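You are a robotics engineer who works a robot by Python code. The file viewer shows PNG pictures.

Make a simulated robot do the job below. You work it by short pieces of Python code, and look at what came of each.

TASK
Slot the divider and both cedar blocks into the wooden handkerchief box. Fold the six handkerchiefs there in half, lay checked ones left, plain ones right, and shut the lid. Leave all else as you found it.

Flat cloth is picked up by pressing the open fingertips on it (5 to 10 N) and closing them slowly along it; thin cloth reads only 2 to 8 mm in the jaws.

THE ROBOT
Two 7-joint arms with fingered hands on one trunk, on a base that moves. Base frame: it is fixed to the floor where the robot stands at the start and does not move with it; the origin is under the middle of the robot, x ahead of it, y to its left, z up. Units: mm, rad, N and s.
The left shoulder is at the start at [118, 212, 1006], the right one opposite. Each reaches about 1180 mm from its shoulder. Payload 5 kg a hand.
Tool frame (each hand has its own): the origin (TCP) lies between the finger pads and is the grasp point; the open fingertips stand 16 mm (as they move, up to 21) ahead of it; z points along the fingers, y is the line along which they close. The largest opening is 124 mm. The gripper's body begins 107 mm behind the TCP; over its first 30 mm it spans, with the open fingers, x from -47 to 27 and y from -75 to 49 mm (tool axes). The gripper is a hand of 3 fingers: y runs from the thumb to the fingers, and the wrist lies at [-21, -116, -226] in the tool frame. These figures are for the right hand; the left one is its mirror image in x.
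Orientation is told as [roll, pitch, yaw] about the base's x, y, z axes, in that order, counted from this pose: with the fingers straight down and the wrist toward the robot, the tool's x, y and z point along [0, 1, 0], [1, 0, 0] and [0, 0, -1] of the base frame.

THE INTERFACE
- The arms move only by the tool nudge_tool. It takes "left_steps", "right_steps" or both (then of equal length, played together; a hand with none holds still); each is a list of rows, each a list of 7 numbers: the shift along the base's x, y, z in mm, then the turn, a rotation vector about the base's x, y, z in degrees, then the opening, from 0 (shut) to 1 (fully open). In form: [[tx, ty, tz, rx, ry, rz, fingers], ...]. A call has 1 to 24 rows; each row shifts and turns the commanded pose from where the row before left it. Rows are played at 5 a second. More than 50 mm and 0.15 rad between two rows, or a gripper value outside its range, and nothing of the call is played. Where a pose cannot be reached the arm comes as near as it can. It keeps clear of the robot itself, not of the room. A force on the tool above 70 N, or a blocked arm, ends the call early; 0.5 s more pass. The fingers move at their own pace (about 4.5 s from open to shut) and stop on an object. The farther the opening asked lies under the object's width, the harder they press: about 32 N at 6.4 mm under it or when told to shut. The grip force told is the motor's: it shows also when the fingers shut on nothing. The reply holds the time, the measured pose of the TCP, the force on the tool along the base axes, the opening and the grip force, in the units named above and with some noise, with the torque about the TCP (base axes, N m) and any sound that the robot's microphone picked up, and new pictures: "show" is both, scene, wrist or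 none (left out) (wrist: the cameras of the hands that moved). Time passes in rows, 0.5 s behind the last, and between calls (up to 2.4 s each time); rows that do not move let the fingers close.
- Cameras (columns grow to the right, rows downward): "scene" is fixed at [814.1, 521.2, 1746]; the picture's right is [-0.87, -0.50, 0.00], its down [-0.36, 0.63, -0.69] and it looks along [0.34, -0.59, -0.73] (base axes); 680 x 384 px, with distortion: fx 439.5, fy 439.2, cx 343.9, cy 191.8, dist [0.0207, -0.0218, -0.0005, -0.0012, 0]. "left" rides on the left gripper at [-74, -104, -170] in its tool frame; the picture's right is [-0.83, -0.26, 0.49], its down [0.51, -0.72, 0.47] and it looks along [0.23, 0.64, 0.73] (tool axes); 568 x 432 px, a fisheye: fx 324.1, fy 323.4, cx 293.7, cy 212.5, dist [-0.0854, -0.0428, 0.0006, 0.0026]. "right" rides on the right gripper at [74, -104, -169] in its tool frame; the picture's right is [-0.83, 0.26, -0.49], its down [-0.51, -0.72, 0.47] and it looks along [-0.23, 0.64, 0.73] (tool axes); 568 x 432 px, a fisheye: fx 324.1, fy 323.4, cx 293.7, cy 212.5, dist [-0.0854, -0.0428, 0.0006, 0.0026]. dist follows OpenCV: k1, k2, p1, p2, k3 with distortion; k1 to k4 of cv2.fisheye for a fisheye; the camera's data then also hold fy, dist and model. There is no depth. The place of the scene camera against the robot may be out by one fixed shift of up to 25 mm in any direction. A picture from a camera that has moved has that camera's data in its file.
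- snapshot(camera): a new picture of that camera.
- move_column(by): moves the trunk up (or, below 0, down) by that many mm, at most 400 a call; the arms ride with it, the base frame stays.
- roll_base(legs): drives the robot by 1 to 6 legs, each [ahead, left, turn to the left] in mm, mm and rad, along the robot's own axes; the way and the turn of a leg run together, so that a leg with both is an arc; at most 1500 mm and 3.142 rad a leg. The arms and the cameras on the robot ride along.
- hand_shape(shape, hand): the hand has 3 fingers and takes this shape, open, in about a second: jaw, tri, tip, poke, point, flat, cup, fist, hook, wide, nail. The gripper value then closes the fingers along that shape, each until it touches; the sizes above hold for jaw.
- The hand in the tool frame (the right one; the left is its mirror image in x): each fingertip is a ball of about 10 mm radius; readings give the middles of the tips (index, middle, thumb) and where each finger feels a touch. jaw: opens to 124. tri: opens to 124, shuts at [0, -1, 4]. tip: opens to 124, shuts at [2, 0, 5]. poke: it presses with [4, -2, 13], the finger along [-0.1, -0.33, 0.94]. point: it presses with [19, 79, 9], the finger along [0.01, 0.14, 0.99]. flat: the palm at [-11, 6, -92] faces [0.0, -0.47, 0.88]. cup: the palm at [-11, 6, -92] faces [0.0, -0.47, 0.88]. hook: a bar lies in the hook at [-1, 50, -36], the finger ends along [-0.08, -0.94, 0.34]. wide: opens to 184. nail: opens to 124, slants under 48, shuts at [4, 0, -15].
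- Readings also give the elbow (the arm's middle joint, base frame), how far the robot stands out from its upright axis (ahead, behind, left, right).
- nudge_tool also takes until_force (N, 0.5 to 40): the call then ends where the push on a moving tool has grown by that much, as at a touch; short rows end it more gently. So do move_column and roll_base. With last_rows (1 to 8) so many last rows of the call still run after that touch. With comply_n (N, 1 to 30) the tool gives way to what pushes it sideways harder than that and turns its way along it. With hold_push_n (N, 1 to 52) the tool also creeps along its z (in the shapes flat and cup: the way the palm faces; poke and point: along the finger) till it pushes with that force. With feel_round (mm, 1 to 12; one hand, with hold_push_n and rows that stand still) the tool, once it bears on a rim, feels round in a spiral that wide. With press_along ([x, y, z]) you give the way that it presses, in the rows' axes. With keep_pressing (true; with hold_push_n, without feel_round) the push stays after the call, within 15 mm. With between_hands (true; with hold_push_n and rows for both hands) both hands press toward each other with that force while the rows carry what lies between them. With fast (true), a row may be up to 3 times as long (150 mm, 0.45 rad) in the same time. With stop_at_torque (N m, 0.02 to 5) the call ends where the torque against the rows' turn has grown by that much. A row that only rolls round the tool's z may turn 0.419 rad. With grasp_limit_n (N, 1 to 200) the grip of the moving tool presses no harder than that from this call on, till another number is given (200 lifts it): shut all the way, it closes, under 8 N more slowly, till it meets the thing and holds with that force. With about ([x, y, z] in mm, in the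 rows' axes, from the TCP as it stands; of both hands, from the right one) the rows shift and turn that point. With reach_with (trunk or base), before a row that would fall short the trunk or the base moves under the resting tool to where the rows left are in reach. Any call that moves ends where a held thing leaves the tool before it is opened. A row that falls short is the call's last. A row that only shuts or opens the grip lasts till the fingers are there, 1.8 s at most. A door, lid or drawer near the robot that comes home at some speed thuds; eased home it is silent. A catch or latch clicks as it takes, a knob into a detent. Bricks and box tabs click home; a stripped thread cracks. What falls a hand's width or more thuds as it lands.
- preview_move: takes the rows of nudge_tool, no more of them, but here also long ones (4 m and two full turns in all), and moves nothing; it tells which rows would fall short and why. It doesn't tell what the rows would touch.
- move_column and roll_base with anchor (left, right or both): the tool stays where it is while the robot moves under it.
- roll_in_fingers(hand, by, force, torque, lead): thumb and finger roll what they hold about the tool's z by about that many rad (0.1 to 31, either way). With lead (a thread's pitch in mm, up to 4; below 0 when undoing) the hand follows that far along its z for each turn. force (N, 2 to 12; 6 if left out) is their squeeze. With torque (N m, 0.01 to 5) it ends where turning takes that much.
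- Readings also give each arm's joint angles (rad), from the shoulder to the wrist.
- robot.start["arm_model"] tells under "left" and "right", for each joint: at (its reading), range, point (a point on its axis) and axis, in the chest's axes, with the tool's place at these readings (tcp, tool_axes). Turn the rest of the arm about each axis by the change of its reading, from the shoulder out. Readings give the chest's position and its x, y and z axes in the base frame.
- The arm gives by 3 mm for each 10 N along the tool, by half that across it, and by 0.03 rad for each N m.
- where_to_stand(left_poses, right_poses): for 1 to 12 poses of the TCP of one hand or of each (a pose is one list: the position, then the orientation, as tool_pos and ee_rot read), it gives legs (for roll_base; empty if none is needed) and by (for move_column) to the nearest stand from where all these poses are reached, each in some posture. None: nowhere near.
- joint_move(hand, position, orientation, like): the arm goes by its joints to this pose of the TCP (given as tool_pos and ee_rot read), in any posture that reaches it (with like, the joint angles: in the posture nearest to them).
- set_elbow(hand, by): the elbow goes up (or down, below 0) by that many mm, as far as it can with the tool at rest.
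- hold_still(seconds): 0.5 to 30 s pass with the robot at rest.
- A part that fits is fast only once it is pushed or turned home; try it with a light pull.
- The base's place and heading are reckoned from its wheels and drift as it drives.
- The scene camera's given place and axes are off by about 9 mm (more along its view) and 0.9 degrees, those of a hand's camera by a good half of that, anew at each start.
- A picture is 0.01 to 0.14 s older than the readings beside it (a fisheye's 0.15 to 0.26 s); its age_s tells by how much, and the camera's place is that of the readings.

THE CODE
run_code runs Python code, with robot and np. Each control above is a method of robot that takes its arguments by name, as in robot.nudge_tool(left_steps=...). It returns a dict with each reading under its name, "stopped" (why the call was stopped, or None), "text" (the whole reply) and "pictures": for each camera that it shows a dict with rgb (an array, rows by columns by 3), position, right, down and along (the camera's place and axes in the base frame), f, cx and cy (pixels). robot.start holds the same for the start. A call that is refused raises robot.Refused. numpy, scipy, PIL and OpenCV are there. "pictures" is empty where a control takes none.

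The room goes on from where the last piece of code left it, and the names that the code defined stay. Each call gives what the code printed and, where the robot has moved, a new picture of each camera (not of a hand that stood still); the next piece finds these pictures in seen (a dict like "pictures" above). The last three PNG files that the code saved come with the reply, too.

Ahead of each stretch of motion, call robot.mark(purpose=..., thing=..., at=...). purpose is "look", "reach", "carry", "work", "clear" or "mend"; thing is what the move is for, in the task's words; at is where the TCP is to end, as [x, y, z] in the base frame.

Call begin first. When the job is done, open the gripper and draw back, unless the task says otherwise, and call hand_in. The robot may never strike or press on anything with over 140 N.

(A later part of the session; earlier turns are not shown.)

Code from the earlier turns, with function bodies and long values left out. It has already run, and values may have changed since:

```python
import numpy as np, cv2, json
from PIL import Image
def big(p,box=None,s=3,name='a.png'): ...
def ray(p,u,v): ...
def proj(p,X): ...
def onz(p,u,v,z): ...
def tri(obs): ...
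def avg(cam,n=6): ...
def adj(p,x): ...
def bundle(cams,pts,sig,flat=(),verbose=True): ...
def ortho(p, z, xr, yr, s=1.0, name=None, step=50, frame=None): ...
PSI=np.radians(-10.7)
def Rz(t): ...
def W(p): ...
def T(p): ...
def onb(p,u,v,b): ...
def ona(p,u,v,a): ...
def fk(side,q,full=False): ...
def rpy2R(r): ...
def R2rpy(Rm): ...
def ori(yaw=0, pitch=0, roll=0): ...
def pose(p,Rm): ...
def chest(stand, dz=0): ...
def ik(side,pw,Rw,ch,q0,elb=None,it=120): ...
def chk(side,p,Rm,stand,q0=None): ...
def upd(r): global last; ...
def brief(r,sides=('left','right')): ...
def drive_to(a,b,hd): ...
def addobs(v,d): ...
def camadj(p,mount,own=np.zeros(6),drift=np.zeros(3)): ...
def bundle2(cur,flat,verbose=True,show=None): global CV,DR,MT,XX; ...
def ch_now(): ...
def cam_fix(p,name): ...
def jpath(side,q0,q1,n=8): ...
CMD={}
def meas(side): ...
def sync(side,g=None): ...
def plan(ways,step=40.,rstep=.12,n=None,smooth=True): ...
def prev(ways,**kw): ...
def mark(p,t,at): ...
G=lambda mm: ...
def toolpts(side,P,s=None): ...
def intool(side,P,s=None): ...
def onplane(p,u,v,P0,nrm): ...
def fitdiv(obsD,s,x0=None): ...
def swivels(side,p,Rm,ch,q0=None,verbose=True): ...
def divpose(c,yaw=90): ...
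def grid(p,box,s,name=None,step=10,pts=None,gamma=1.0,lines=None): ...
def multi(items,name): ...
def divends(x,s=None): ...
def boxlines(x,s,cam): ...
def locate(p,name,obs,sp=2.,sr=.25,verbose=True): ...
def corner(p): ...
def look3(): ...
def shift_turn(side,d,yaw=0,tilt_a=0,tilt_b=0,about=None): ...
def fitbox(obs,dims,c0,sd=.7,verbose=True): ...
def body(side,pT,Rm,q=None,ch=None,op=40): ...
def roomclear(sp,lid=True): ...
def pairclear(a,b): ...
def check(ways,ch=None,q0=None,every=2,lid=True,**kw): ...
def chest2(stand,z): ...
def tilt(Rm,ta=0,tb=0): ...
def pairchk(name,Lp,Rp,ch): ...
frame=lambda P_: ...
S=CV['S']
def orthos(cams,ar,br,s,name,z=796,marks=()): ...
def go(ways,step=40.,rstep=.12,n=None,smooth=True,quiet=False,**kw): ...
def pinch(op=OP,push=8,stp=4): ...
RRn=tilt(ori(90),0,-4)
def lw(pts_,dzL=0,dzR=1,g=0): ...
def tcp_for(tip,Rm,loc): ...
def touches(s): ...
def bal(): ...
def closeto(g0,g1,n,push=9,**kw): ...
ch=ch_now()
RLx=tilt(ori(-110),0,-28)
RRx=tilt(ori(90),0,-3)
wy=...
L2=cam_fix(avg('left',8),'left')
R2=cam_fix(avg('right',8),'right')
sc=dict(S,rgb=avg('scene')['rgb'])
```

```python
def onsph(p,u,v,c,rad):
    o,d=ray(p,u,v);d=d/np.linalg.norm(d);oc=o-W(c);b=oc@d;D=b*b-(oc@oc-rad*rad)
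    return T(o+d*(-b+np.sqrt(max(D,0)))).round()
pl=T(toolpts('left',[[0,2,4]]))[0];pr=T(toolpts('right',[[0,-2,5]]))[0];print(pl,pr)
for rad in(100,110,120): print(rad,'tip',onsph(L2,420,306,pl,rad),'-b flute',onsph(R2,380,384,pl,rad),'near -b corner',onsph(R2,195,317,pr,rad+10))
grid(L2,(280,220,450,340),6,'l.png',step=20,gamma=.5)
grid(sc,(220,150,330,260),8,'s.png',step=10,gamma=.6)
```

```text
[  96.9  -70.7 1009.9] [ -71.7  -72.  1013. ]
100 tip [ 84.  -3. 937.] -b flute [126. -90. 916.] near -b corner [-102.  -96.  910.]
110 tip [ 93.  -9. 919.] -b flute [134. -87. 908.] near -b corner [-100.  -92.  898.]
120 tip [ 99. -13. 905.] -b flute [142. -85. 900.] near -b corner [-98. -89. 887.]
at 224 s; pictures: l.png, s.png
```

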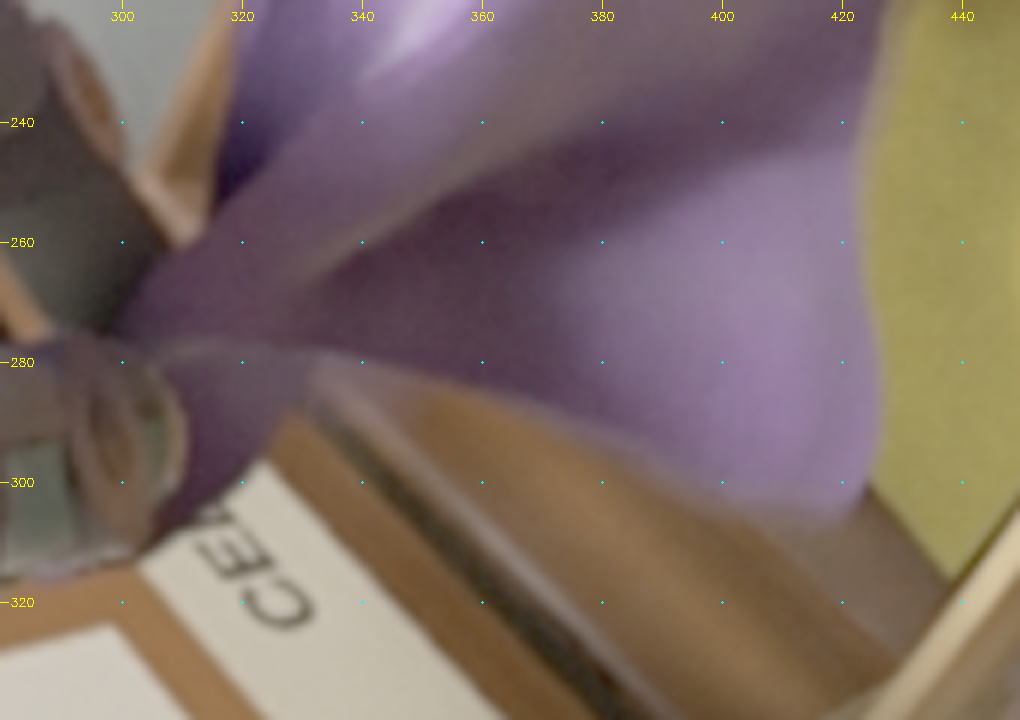

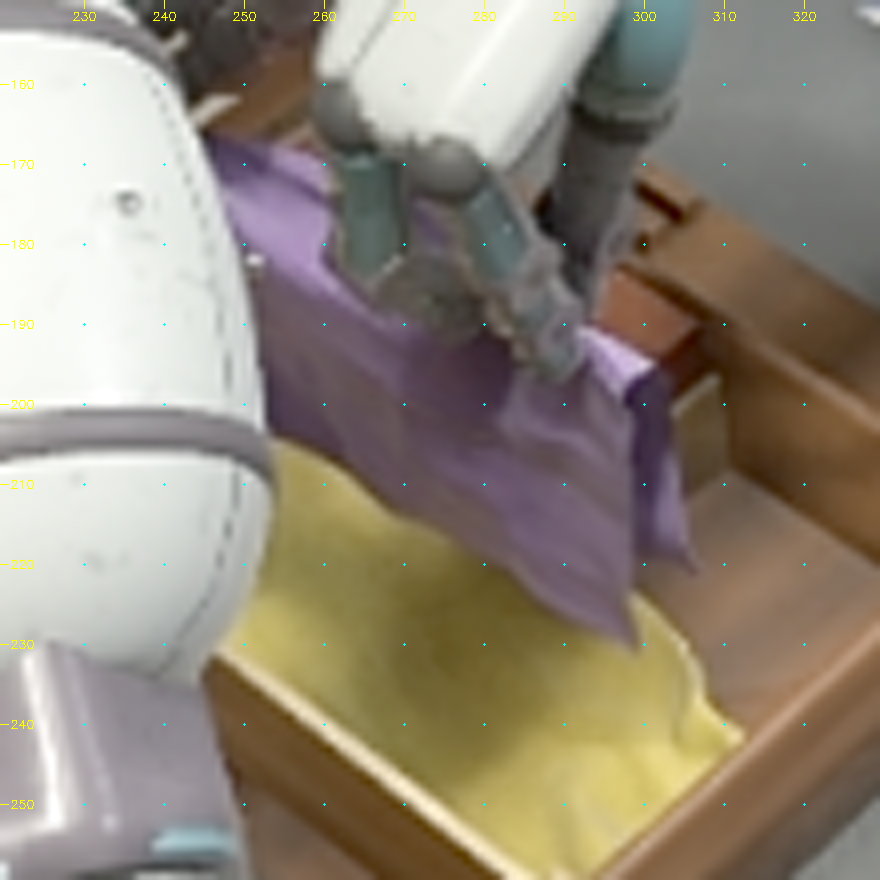

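```python
def lw2(pts_,RLh,RRh,sp=166.,dzR=3,g=0):
    return {'left':[([a,b,z],tilt(RLh,ta),g) for a,b,z,ta in pts_],'right':[([a-sp,b,z+dzR],tilt(RRh,ta),g) for a,b,z,ta in pts_]}
wy=lw2([(72,-74,985,0),(68,-72,948,0),(78,-10,944,0),(80,6,940,0)],RLx,RRx)
check(wy,step=18,every=3)
r=go(wy,step=18);bal()
L2=cam_fix(avg('left',8),'left');R2=cam_fix(avg('right',8),'right');sc=dict(S,rgb=avg('scene')['rgb'])
multi([(L2,(260,40,520,380),2.6,dict(step=40,gamma=.6)),(R2,(150,230,490,432),2.6,dict(step=40,gamma=.6))],'m.png')
```

```text
0 (44, 8, 7) l e0 elb[-330, 222, 1062] {} | r e0 elb[-272, -548, 1072] {}
3 (44, 8, 7) l e0 elb[-343, 233, 1041] {} | r e0 elb[-280, -559, 1051] {}
6 (44, 8, 7) l e0 elb[-351, 239, 1029] {} | r e0 elb[-282, -554, 1038] {}
9 (44, 8, 7) l e0 elb[-363, 257, 1033] {} | r e0 elb[-270, -504, 1044] {}
10 (44, 8, 7) l e0 elb[-366, 262, 1033] {} | r e0 elb[-268, -489, 1044] {}
t 227.1 stopped: None
  l T [ 80.7   8.  936.7] rpy [  26.6    8.9 -108. ] F [-0.6 -0.5  0.8] open 7.8 grip 7.8 elb [-366.  262. 1031.] q [1.7, 0.67, -0.83, 1.33, 1.56, -1.44, -1.58]
  r T [-86.1   6.4 941.9] rpy [-2.9 -0.3 89.9] F [0.6 0.2 0.9] open 0.0 grip 7.4 elb [-269. -491. 1044.] q [1.82, 0.18, -1.15, 1.48, 1.43, -1.26, -0.4]
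   | left joints allow a turn about the tool's z of: [1.92, -1.396]
   | right joints allow a turn about the tool's z of: [1.92, -1.396]
left F [ 0.   0.6 -1. ] load centre y nan [False, False, False] open 7.8  [[-8.5, 9.8, 3.7], [15.2, 11.0, 4.2], [0.3, -7.5, 1.9]]
right F [-0.6  0.2 -0.9] load centre y nan [False, False, False] open 0.0  [[9.9, 5.1, 6.5], [-16.6, 2.2, 5.1], [0.0, -10.3, 3.5]]
at 228 s; pictures: scene, right, left, m.png
```

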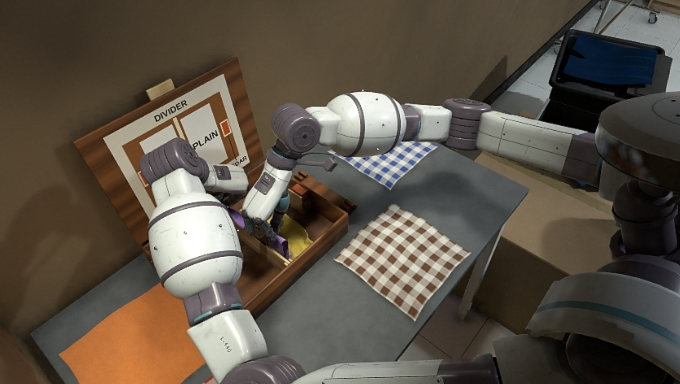

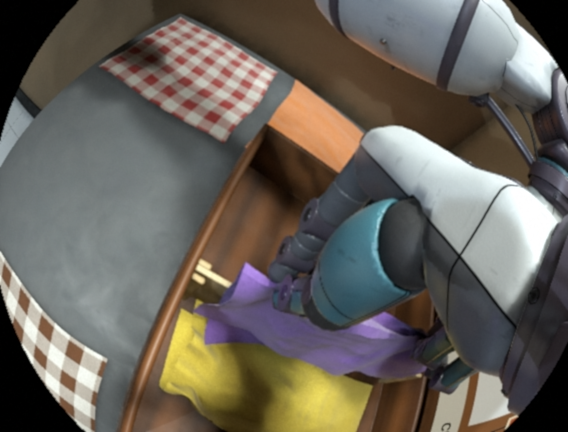

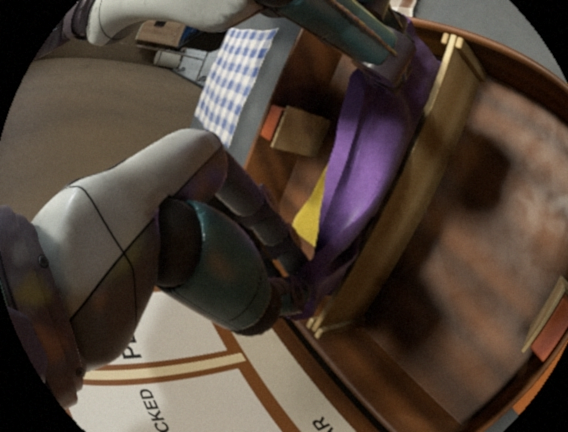

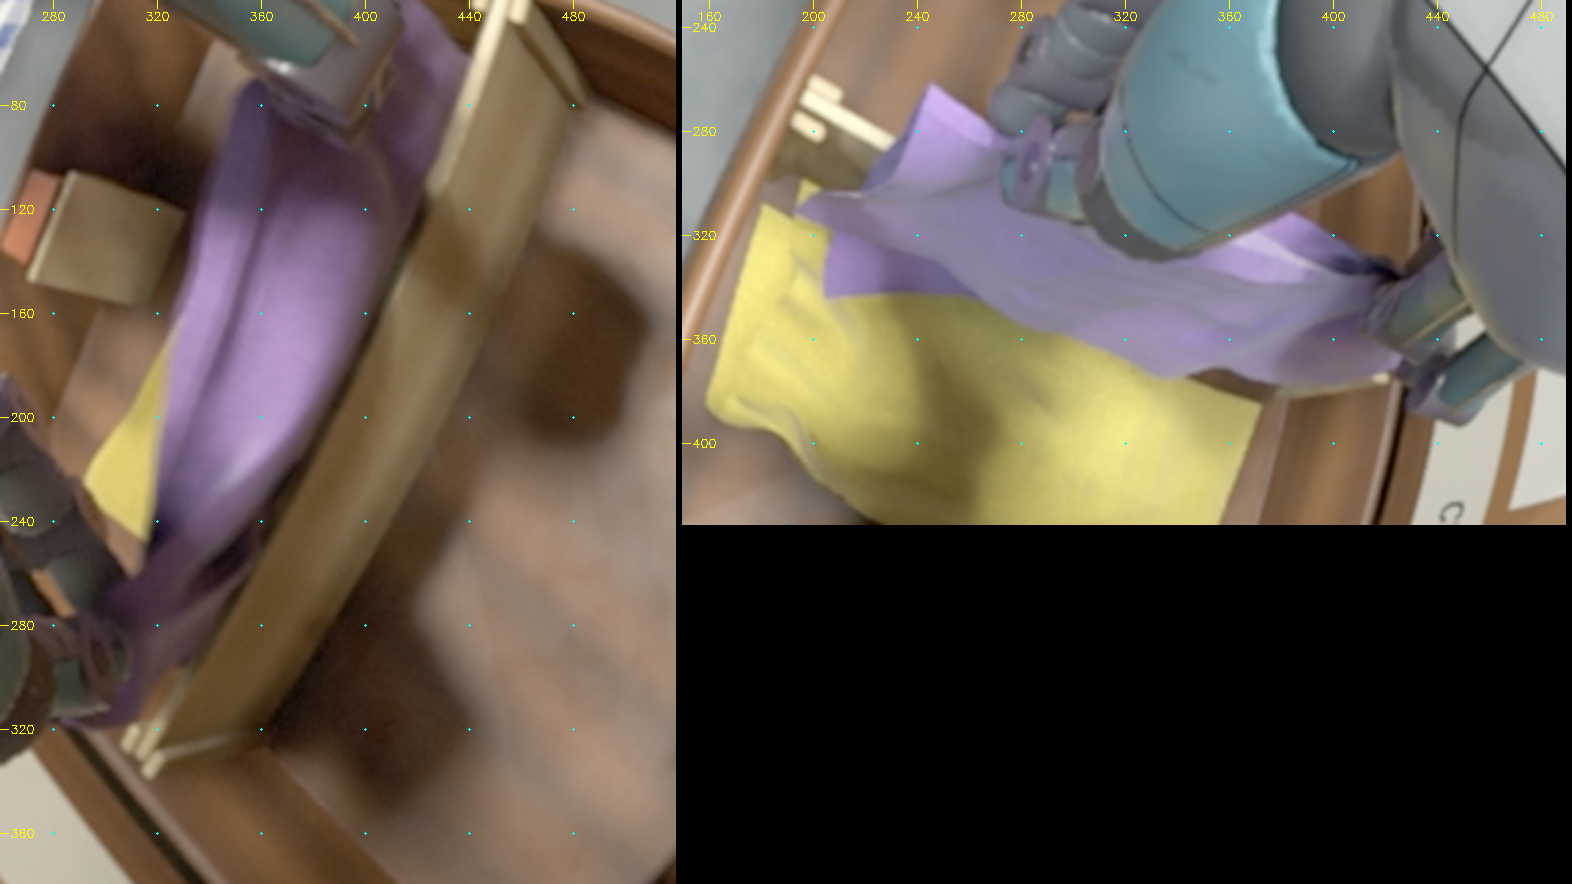

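```python
pr=T(toolpts('right',[[0,-2,5]]))[0];print(pr)
for z in(808,815,825,835): print(z,T(onz(R2,205,343,z)).round(),T(onz(R2,262,343,z)).round(),T(onz(R2,193,310,z)).round(), np.linalg.norm(T(onz(R2,205,343,z))-pr).round(),np.linalg.norm(T(onz(R2,193,310,z))-pr).round())
grid(R2,(160,250,320,400),6,'r.png',step=20,gamma=.6)
grid(sc,(250,200,320,280),11,'s.png',step=10,gamma=.6)
```

```text
[-85.8   4.5 936.9]
808 [-93. -32. 808.] [-37.  -6. 808.] [-117.   -7.  808.] 134.0 133.0
815 [-95. -34. 815.] [-40.  -8. 815.] [-118.   -9.  815.] 128.0 127.0
825 [-98. -36. 825.] [-45. -11. 825.] [-120.  -12.  825.] 120.0 118.0
835 [-100.  -38.  835.] [-49. -14. 835.] [-121.  -15.  835.] 111.0 110.0
at 228 s; pictures: r.png, s.png
```

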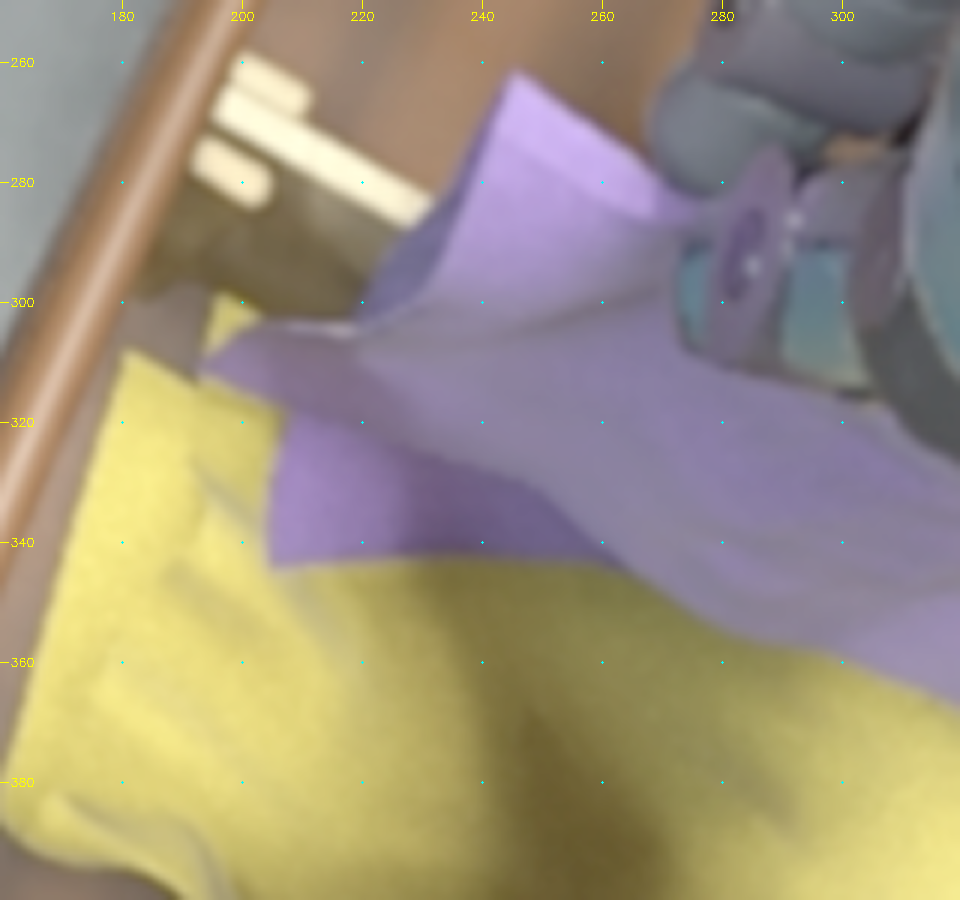

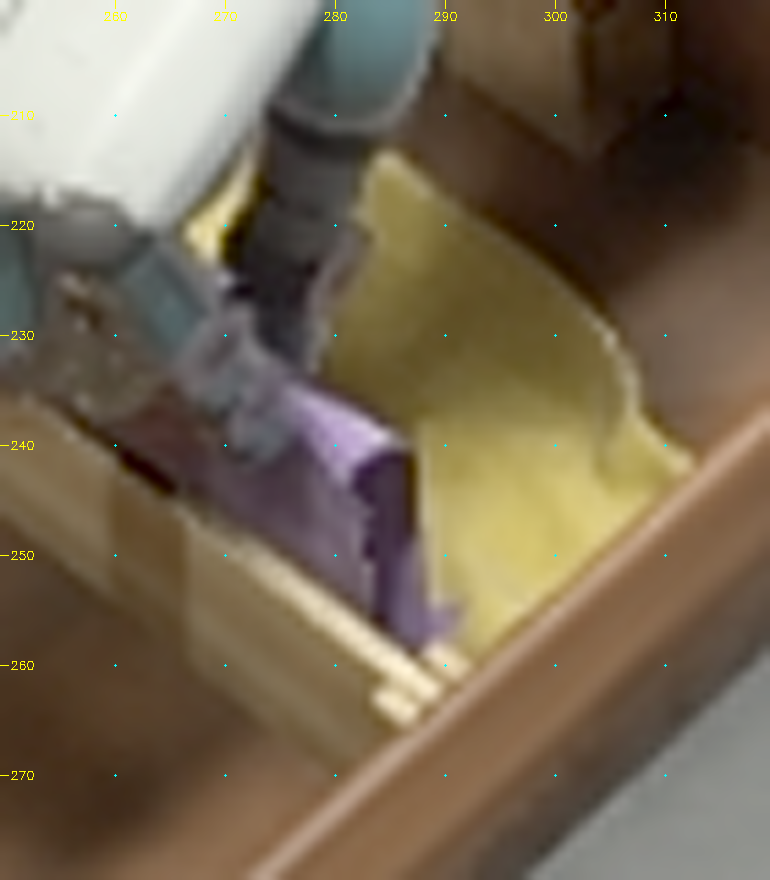

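```python
def lw3(ptsL,ptsR,RLh,RRh,sp=166.,g=0):
    Lw=[];Rw=[]
    for (a,b,z,ta),(b2,z2) in zip(ptsL,ptsR):
        Lw.append(([a,b,z],tilt(RLh,ta),g));Rw.append(([a-np.sqrt(sp**2-(b-b2)**2-(z+3-z2)**2),b2,z2],tilt(RRh,ta),g))
    return {'left':Lw,'right':Rw}
r=go(lw3([(80,8,944,0)],[(9,962)],RLx,RRx),step=7,quiet=True)
R2=cam_fix(avg('right',8),'right');L2=cam_fix(avg('left',8),'left')
multi([(L2,(260,40,520,380),2.6,dict(step=40,gamma=.6)),(R2,(150,230,490,432),2.6,dict(step=40,gamma=.6))],'m.png')
```

```text
at 229 s; pictures: scene, right, left, m.png
```

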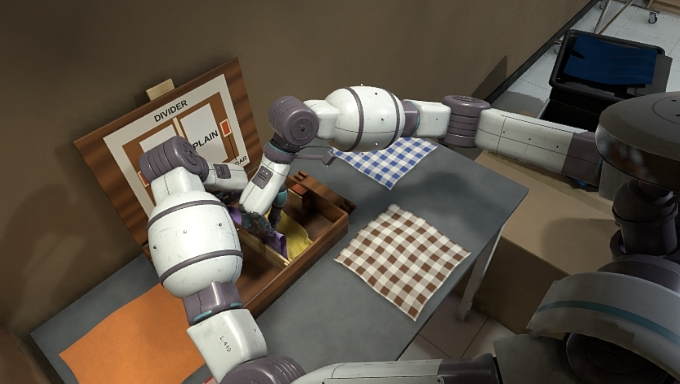

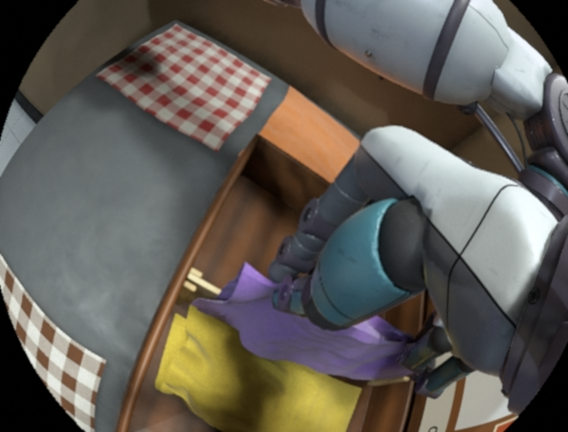

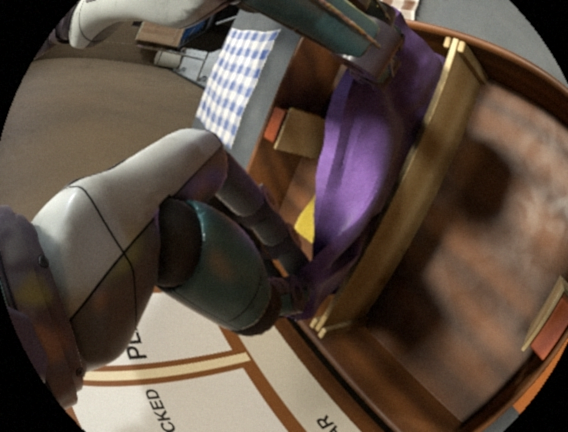

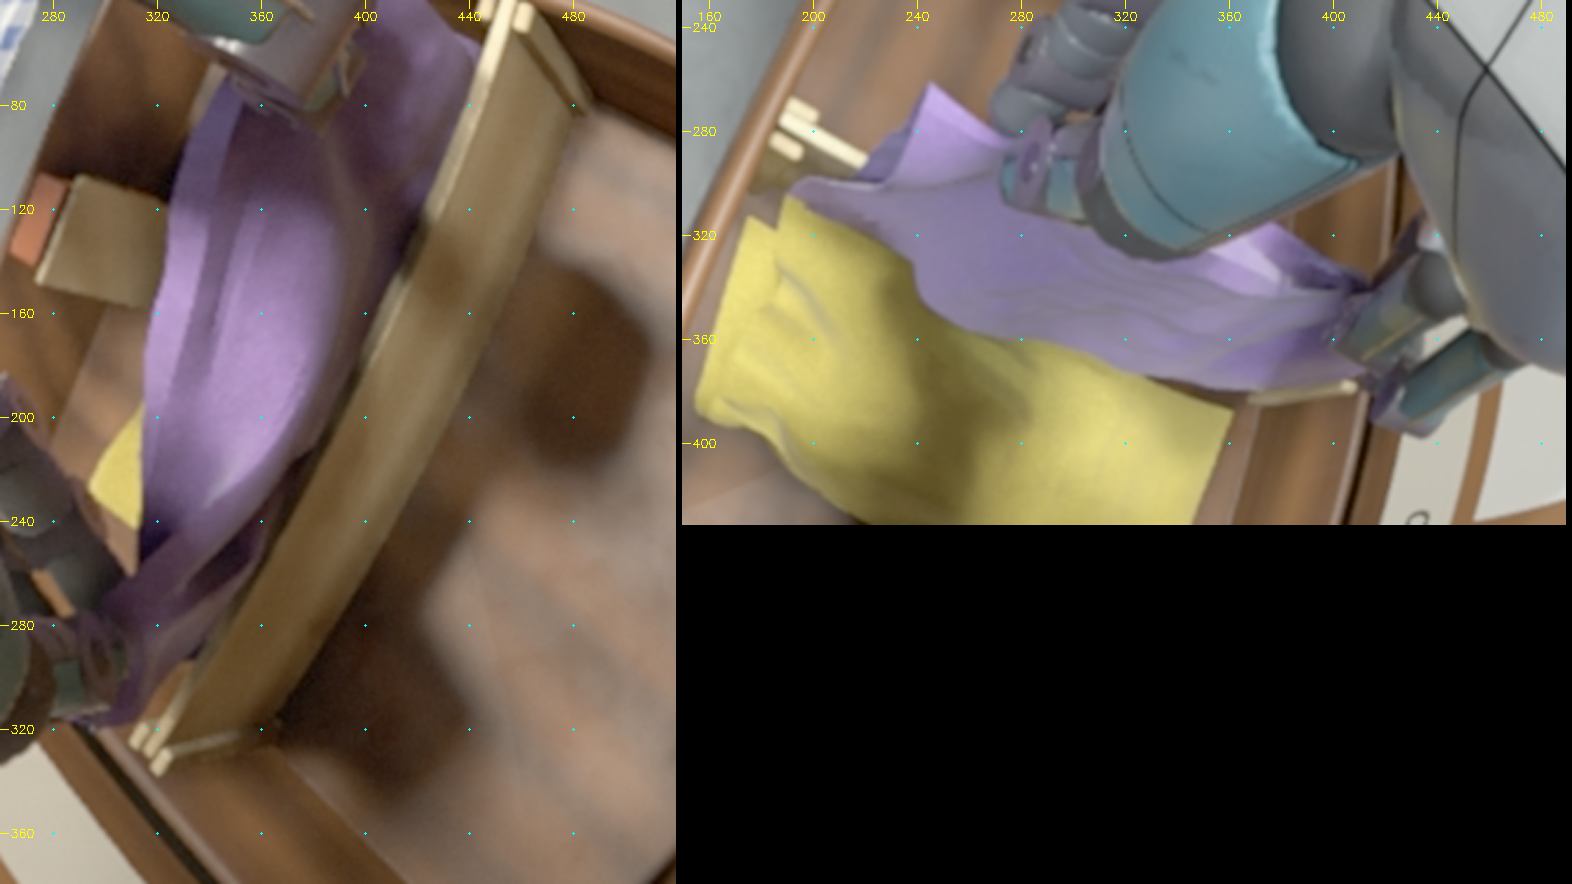

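```python
pL_=[(80,2,932,0),(80,-5,912,0),(80,-48,872,4),(80,-86,847,8),(80,-110,836,9)]
pR_=[(-4,946),(-16,922),(-58,882),(-95,853),(-116,841)]
wy=lw3(pL_,pR_,RLx,RRx,sp=167)
check(wy,step=12,every=4)
r=go(wy,step=12,until_force=5);bal()
R2=cam_fix(avg('right',8),'right');L2=cam_fix(avg('left',8),'left')
multi([(L2,(260,0,568,380),2.4,dict(step=40,gamma=.6)),(R2,(150,170,490,432),2.4,dict(step=40,gamma=.6))],'m.png')
orthos([L2,R2],(-160,160),(-200,20),2.6,'o.png',z=812)
```

```text
0 (43, 8, 7) l e0 elb[-366, 262, 1032] {} | r e0 elb[-267, -492, 1050] {}
4 (46, 8, 7) l e0 elb[-368, 258, 1019] {} | r e0 elb[-275, -510, 1031] {}
8 (45, 8, 7) l e0 elb[-360, 240, 1009] {} | r e0 elb[-293, -549, 1002] {}
12 (46, 8, 7) l e0 elb[-348, 216, 1002] {} | r e0 elb[-318, -589, 974] {}
16 (45, 8, 7) l e0 elb[-337, 195, 997] {} | r e0 elb[-336, -615, 959] {}
t 237.0 stopped: None
  l T [  79.9 -109.   834.1] rpy [  23.5   17.5 -108.5] F [-0.4 -0.5  1. ] open 7.9 grip 7.7 elb [-338.  193.  995.] q [1.65, 0.51, -0.98, 1.34, 1.32, -1.36, -1.44]
  r T [ -86.9 -117.2  839.9] rpy [-2.9 -9.4 90. ] F [ 0.2 -0.1  1. ] open 0.0 grip 8.0 elb [-338. -617.  958.] q [1.58, 0.45, -1.08, 1.62, 1.5, -1.1, -0.64]
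   | left joints allow a turn about the tool's z of: [2.094, -1.396]
   | right joints allow a turn about the tool's z of: [2.094, -1.571]
left F [ 0.2  0.3 -1.1] load centre y -113 [False, False, False] open 7.9  [[-8.5, 9.8, 3.7], [15.2, 11.0, 4.2], [-0.1, -8.2, 1.2]]
right F [-0.3  0.1 -1. ] load centre y nan [False, False, False] open 0.0  [[9.4, 4.5, 5.6], [-16.6, 2.2, 5.1], [0.0, -10.3, 3.5]]
at 237 s; pictures: scene, right, left, m.png, o.png
```

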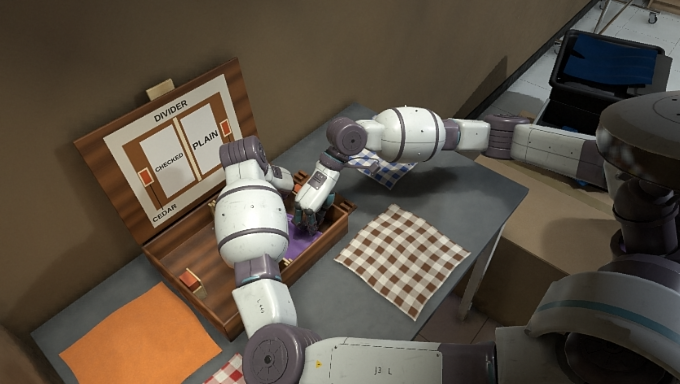

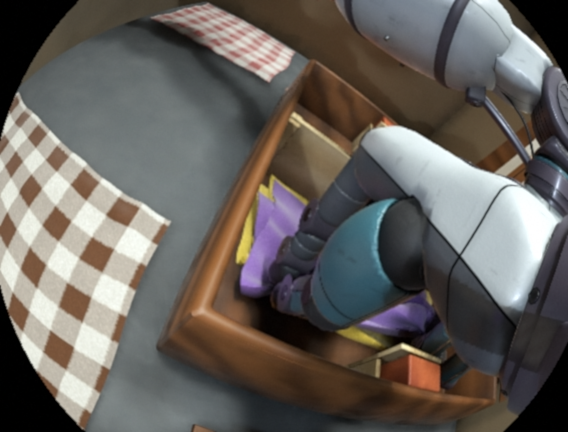

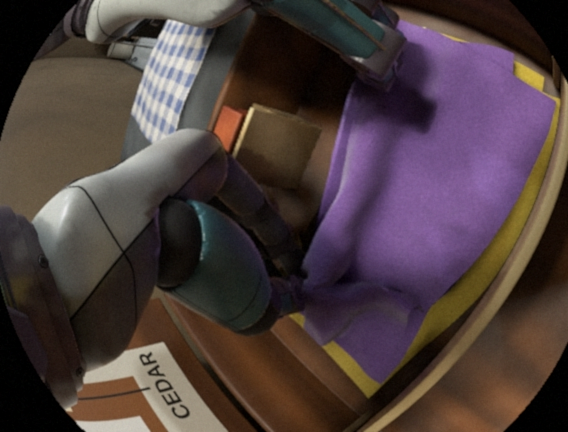

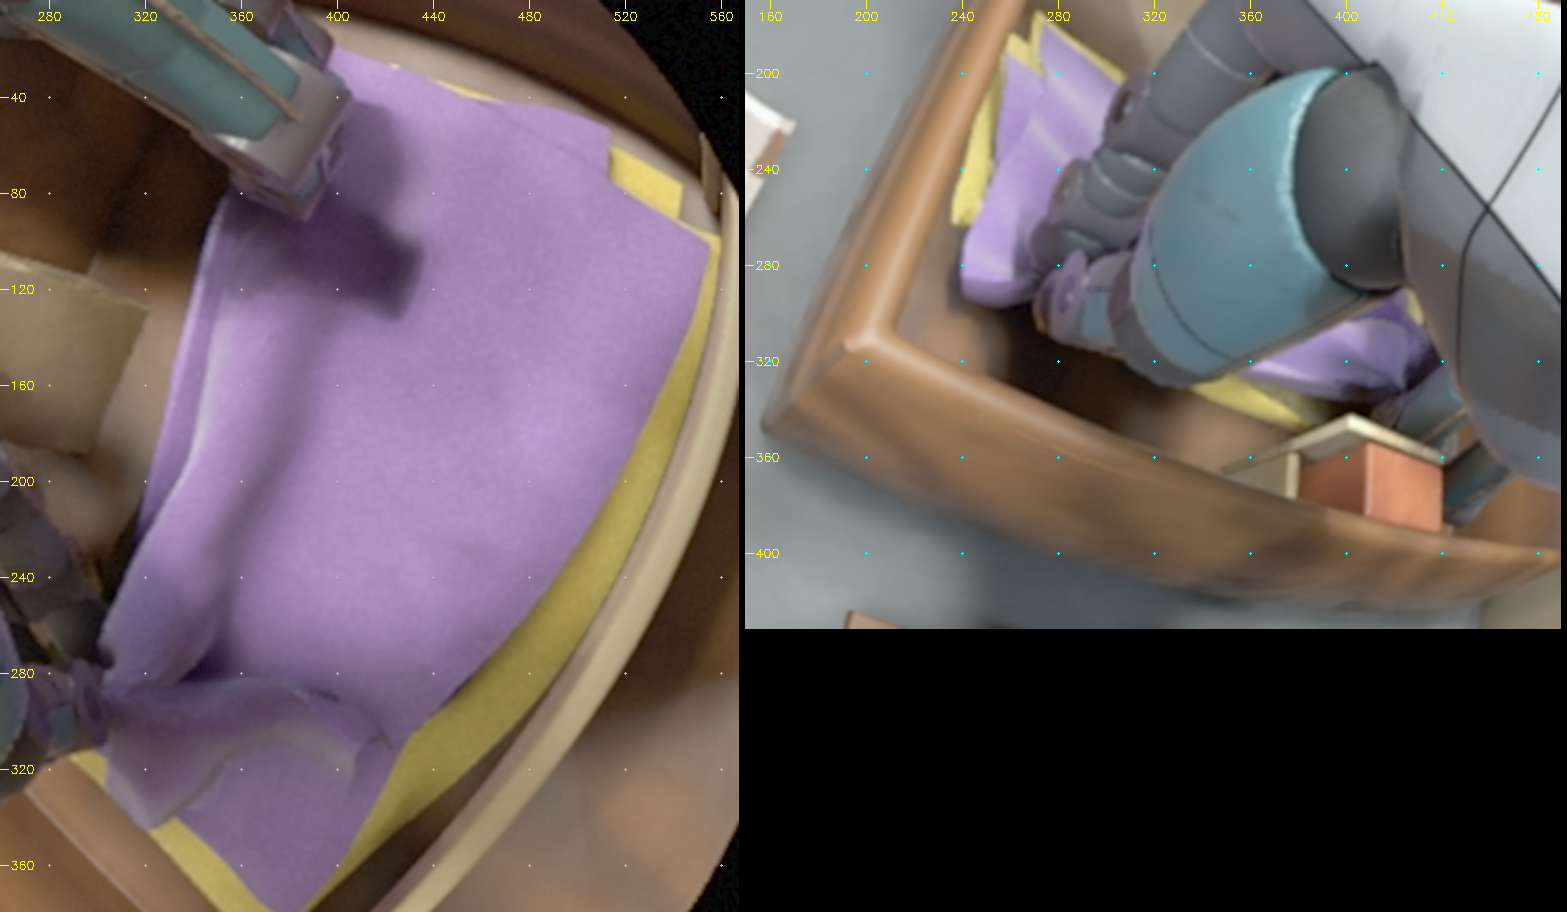

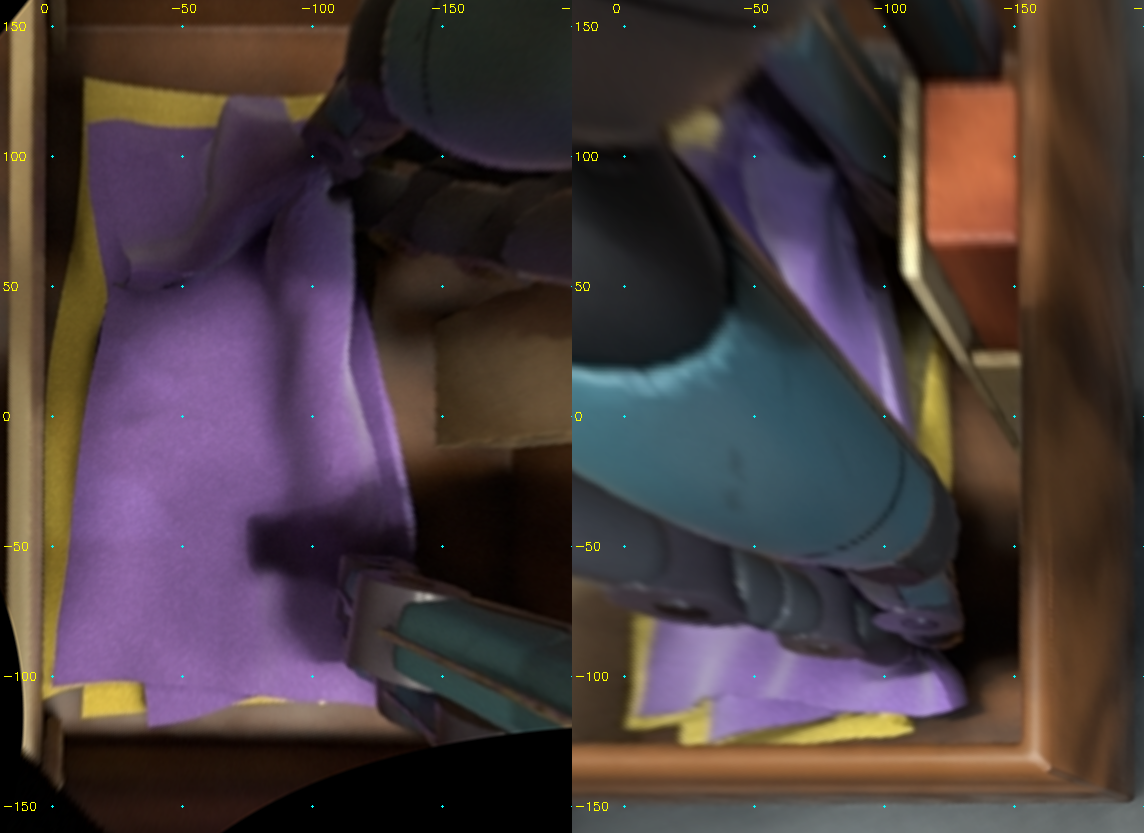

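```python
cl=T(CMD['left'][0]);cr=T(CMD['right'][0])
mark('clear','purple plain handkerchief',[-87,-110,885])
r=go({'left':[(cl+[0,-3,-4],None,0)],'right':[(cr+[0,-2,-7],None,0)]},step=5,quiet=True)
r=go({'left':[(None,None,G(22))],'right':[(None,None,G(18))]},n=[2],quiet=True);bal()
r=go({'left':[(cl+[0,2,20],None,G(22)),([70,-85,895],tilt(ori(-105),3,-18),G(22))],'right':[(cr+[0,0,18],None,G(18)),([-95,-95,895],tilt(ori(90),2,-3),G(18))]},step=20)
R2=cam_fix(avg('right',8),'right');L2=cam_fix(avg('left',8),'left')
multi([(L2,(260,40,568,420),2.4,dict(step=40,gamma=.6)),(R2,(150,200,490,432),2.4,dict(step=40,gamma=.6))],'m.png')
orthos([L2,R2],(-160,160),(-200,20),2.6,'o.png',z=812)
```

```text
left F [-0.3 -2.1 -0.8] load centre y nan [True, False, False] open 22.3  [[-8.2, 21.4, 4.9], [14.7, 21.6, 4.7], [0.0, -21.8, 4.8]]
right F [-0.2 -0.1 -0.6] load centre y nan [False, False, False] open 18.2  [[7.5, 19.2, 5.1], [-16.9, 19.0, 5.3], [0.4, -20.1, 2.6]]
t 240.7 stopped: None
  l T [ 70.4 -83.6 892.8] rpy [  16.7    7.  -103.5] F [-0.2 -0.2  0.3] open 22.1 grip 0.0 elb [-335.  205. 1016.] q [1.7, 0.53, -0.89, 1.28, 1.5, -1.46, -1.34]
  r T [-95.7 -95.2 893.6] rpy [-3.1 -2.5 89.9] F [0.3 0.1 0.5] open 18.2 grip 0.1 elb [-305. -590. 1003.] q [1.71, 0.4, -1.13, 1.64, 1.46, -1.21, -0.48]
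   | left joints allow a turn about the tool's z of: [1.92, -1.745]
   | right joints allow a turn about the tool's z of: [2.094, -1.571]
at 241 s; pictures: scene, right, left, m.png, o.png
```

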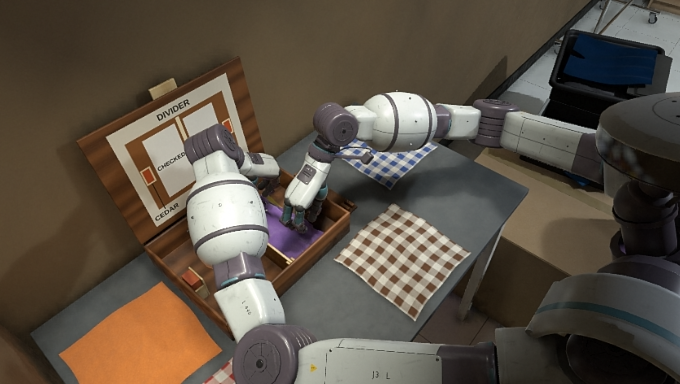

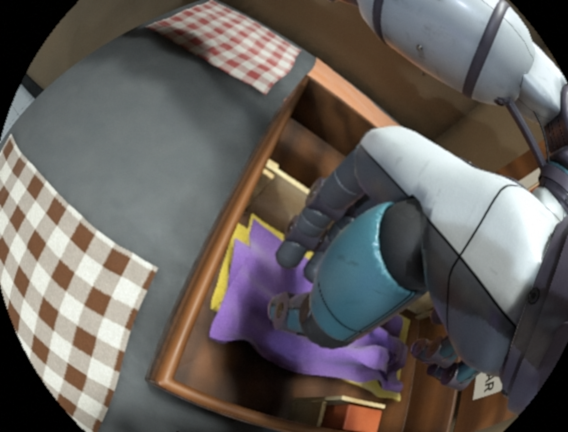

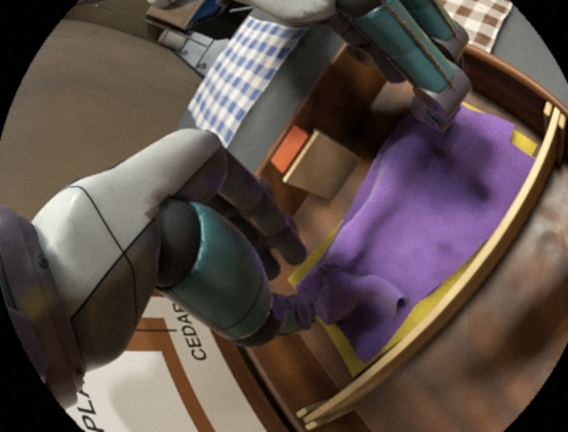

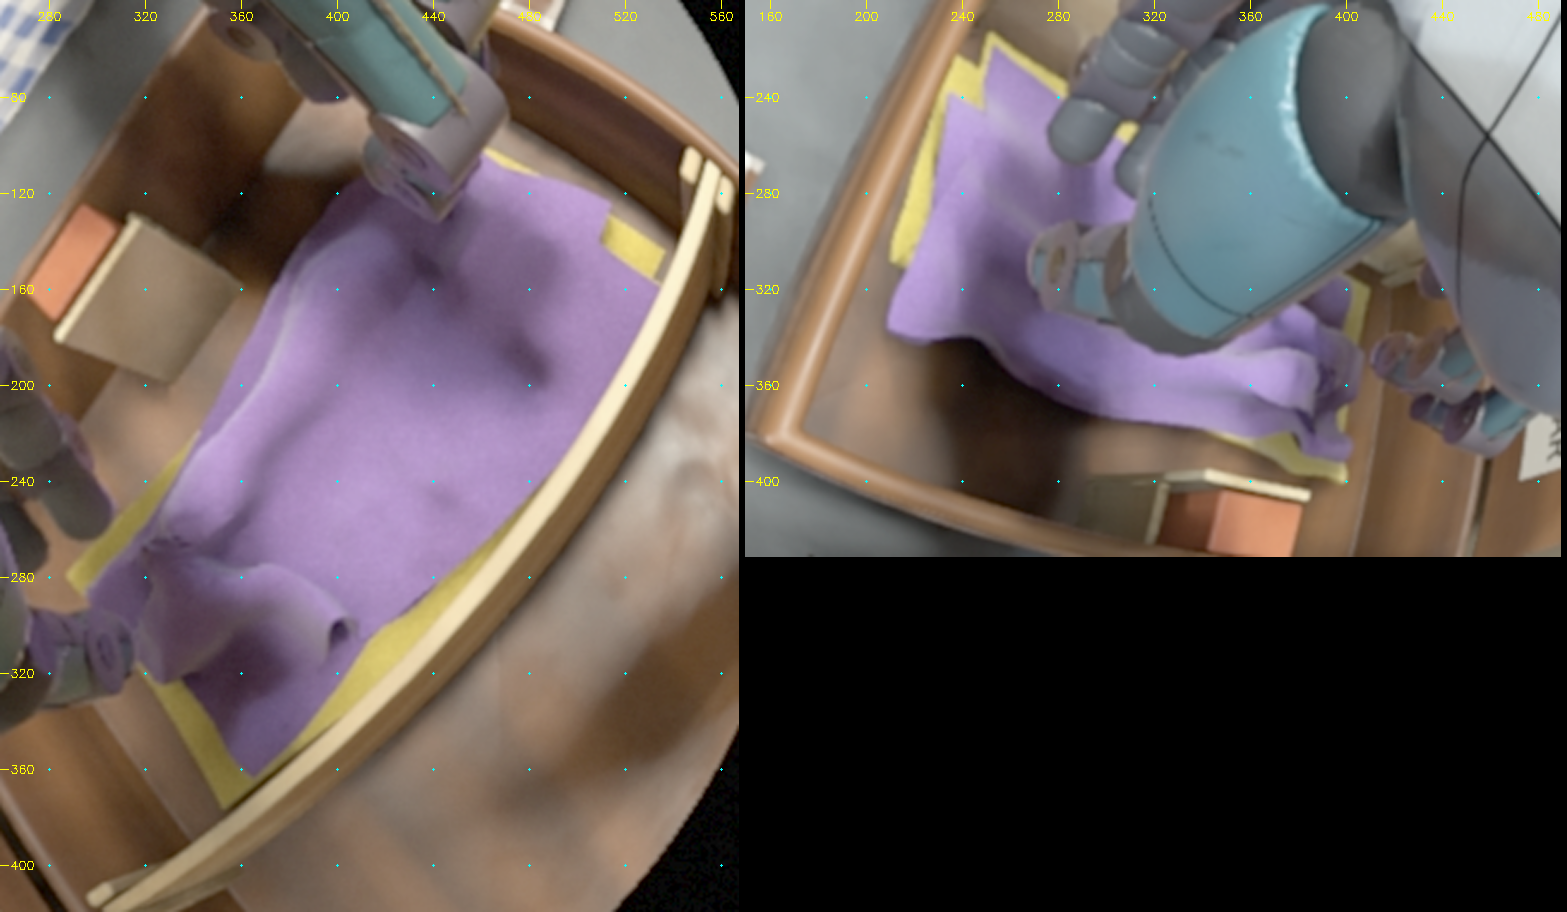

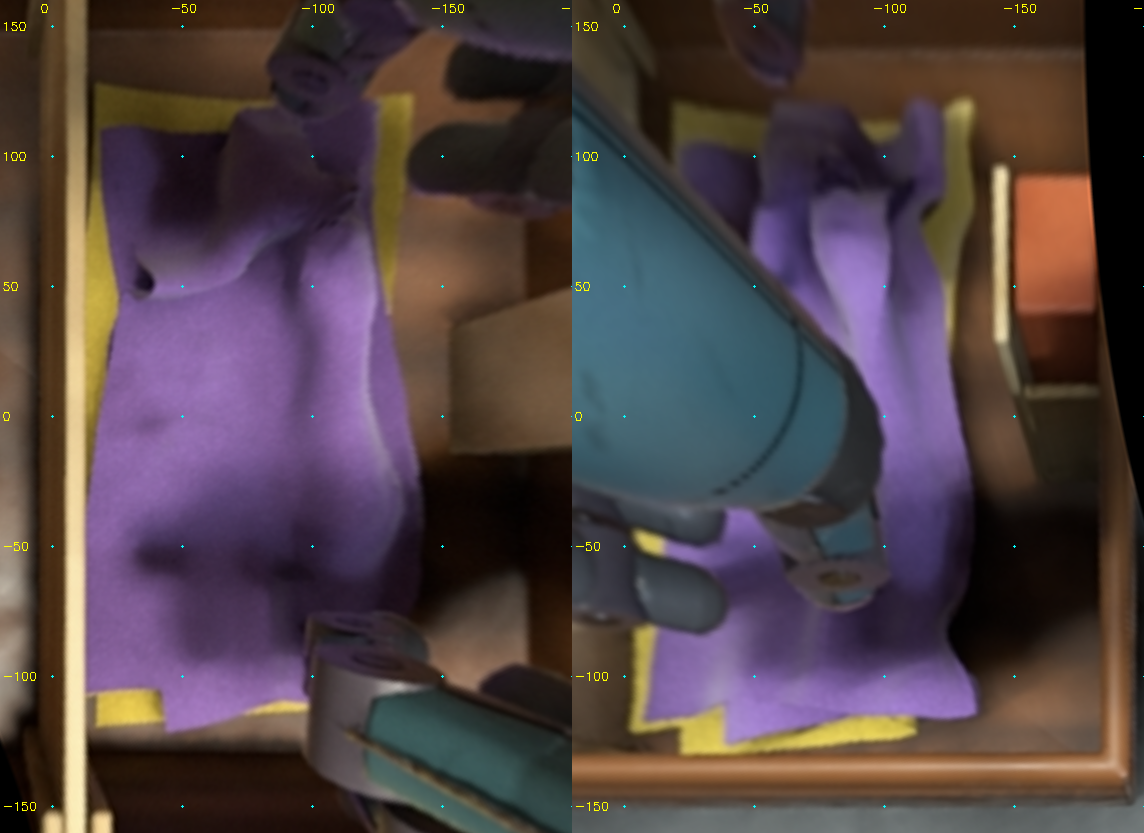

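```python
L3=cam_fix(avg('left',24),'left')
def enh(p,box,s,name,lo=1,hi=99.5,step=20):
    x0,y0,x1,y1=box;im=p['rgb'][y0:y1,x0:x1].astype(float);g=np.log(im.mean(2)+8)
    g=g-.7*cv2.GaussianBlur(g,(0,0),9);a,b=np.percentile(g,[lo,hi]);g=np.clip((g-a)/(b-a),0,1)
    q=dict(p);rgb=p['rgb'].copy();rgb[y0:y1,x0:x1]=(255*g)[...,None].astype(np.uint8);q['rgb']=rgb
    return grid(q,box,s,name,step=step)
a_=enh(L3,(290,240,450,380),5,None);b_=grid(L3,(290,240,450,380),5,None,step=20,gamma=.6)
Image.fromarray(np.hstack([a_,b_])).save('m.png')
```

```text
at 241 s; pictures: m.png
```

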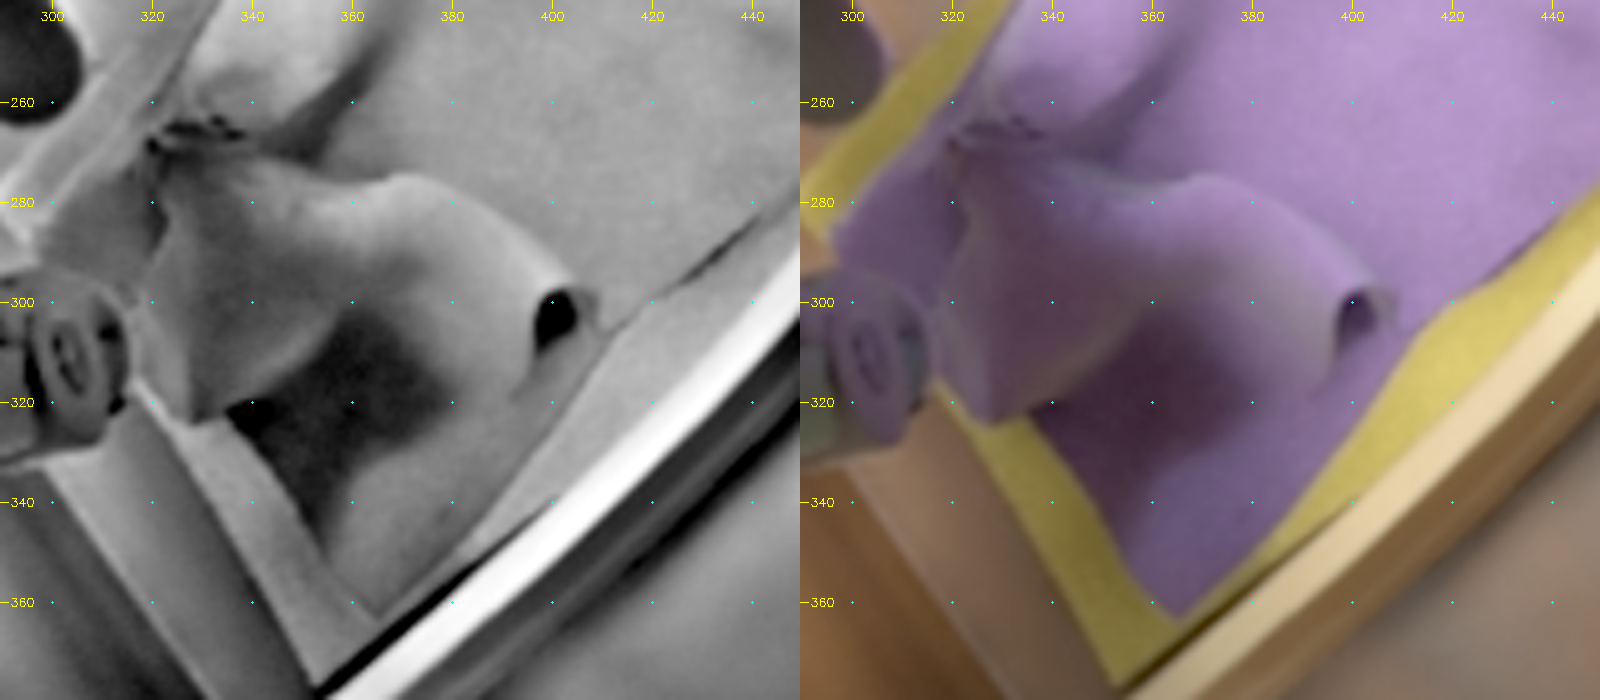

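```python
def lowtcp(side,Rm,a,b,zc,tips=None):
    """TCP so that the lowest fingertip's centre is at (a,b,zc); shut jaw"""
    m=1 if side=='right' else -1
    tips=np.array([[8*m,10,5],[-16*m,10,5],[0,-11,4]],float) if tips is None else np.array(tips,float)
    off=(tips@Rm.T)@Rz(PSI);k=np.argmin(off[:,2]);return np.array([a,b,zc])-off[k],off.round(1),k
RRs=tilt(ori(90,-6),0,0)
p0,off,k=lowtcp('right',RRs,-104,-48,824.5);print(p0,off,k)
wyR={'right':[(p0+[0,0,18],RRs,0),(p0,RRs,0),(p0+[0,-40,0],RRs,0),(p0+[0,-75,0],RRs,0)]}
check(wyR,step=15,every=2)
def boxclear(sp):
    """clearance of the hand's spheres to the box's walls, divider and pockets"""
    B={'div':([-145,0,801],[147,6,868]),'rwall':([-152,-197,795],[152,-189,870.5]),'lwall':([-152,194,795],[152,201,870.5]),'front':([-152,-197,795],[-145,201,870.5]),'back':([147,-197,795],[154,201,870.5]),'rpock':([-26,-189,801],[26,-159,868]),'lpock':([-26,165,801],[26,194,868])}
    o={}
    for k,(lo,hi) in B.items():
        d=[(np.linalg.norm(np.maximum(np.maximum(np.array(lo)-p,p-np.array(hi)),0))-r_,i) for i,(p,r_) in enumerate(sp[:13])];m=min(d)
        if m[0]<15:o[k]=(round(m[0]),m[1])
    return o
for p in(p0,p0+[0,-75,0]): print(boxclear(body('right',p,RRs,op=0)))
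RLs=tilt(ori(-100),20,-8)
q0,off,k=lowtcp('left',RLs,15,-44,821.5);print(q0,off,k)
for p in(q0,q0+[88,0,0]): print(boxclear(body('left',p,RLs,op=0)))
```

```text
[-96.  -57.4 830.5] [[ -8.    9.4  -6. ]
 [ 16.    9.4  -6. ]
 [ -0.  -11.4  -2.8]] 0
0 (57, 7, 8) l e0 elb[-334, 205, 1017] {} | r e0 elb[-297, -570, 1007] {}
2 (50, 7, 9) l e0 elb[-334, 205, 1017] {} | r e0 elb[-289, -540, 1008] {}
4 (42, 7, 9) l e0 elb[-334, 205, 1017] {} | r e0 elb[-289, -531, 1004] {}
6 (43, 7, 9) l e0 elb[-334, 205, 1017] {} | r e0 elb[-291, -537, 1000] {}
8 (52, 7, 9) l e0 elb[-334, 205, 1017] {} | r e0 elb[-299, -565, 999] {}
10 (57, 7, 8) l e0 elb[-334, 205, 1017] {} | r e0 elb[-305, -585, 999] {}
11 (61, 2, 8) l e0 elb[-334, 205, 1017] {} | r e0 elb[-309, -594, 999] {}
{'div': (4, 1)}
{'rwall': (11, 5)}
[ 23.5 -37.8 830.4] [[ -8.5  -6.2  -8.9]
 [ 15.1 -10.2  -7. ]
 [  1.9  11.5   0.2]] 0
{'div': (8, 4)}
{'div': (8, 4)}
at 241 s; pictures: none, as the robot has not moved
```

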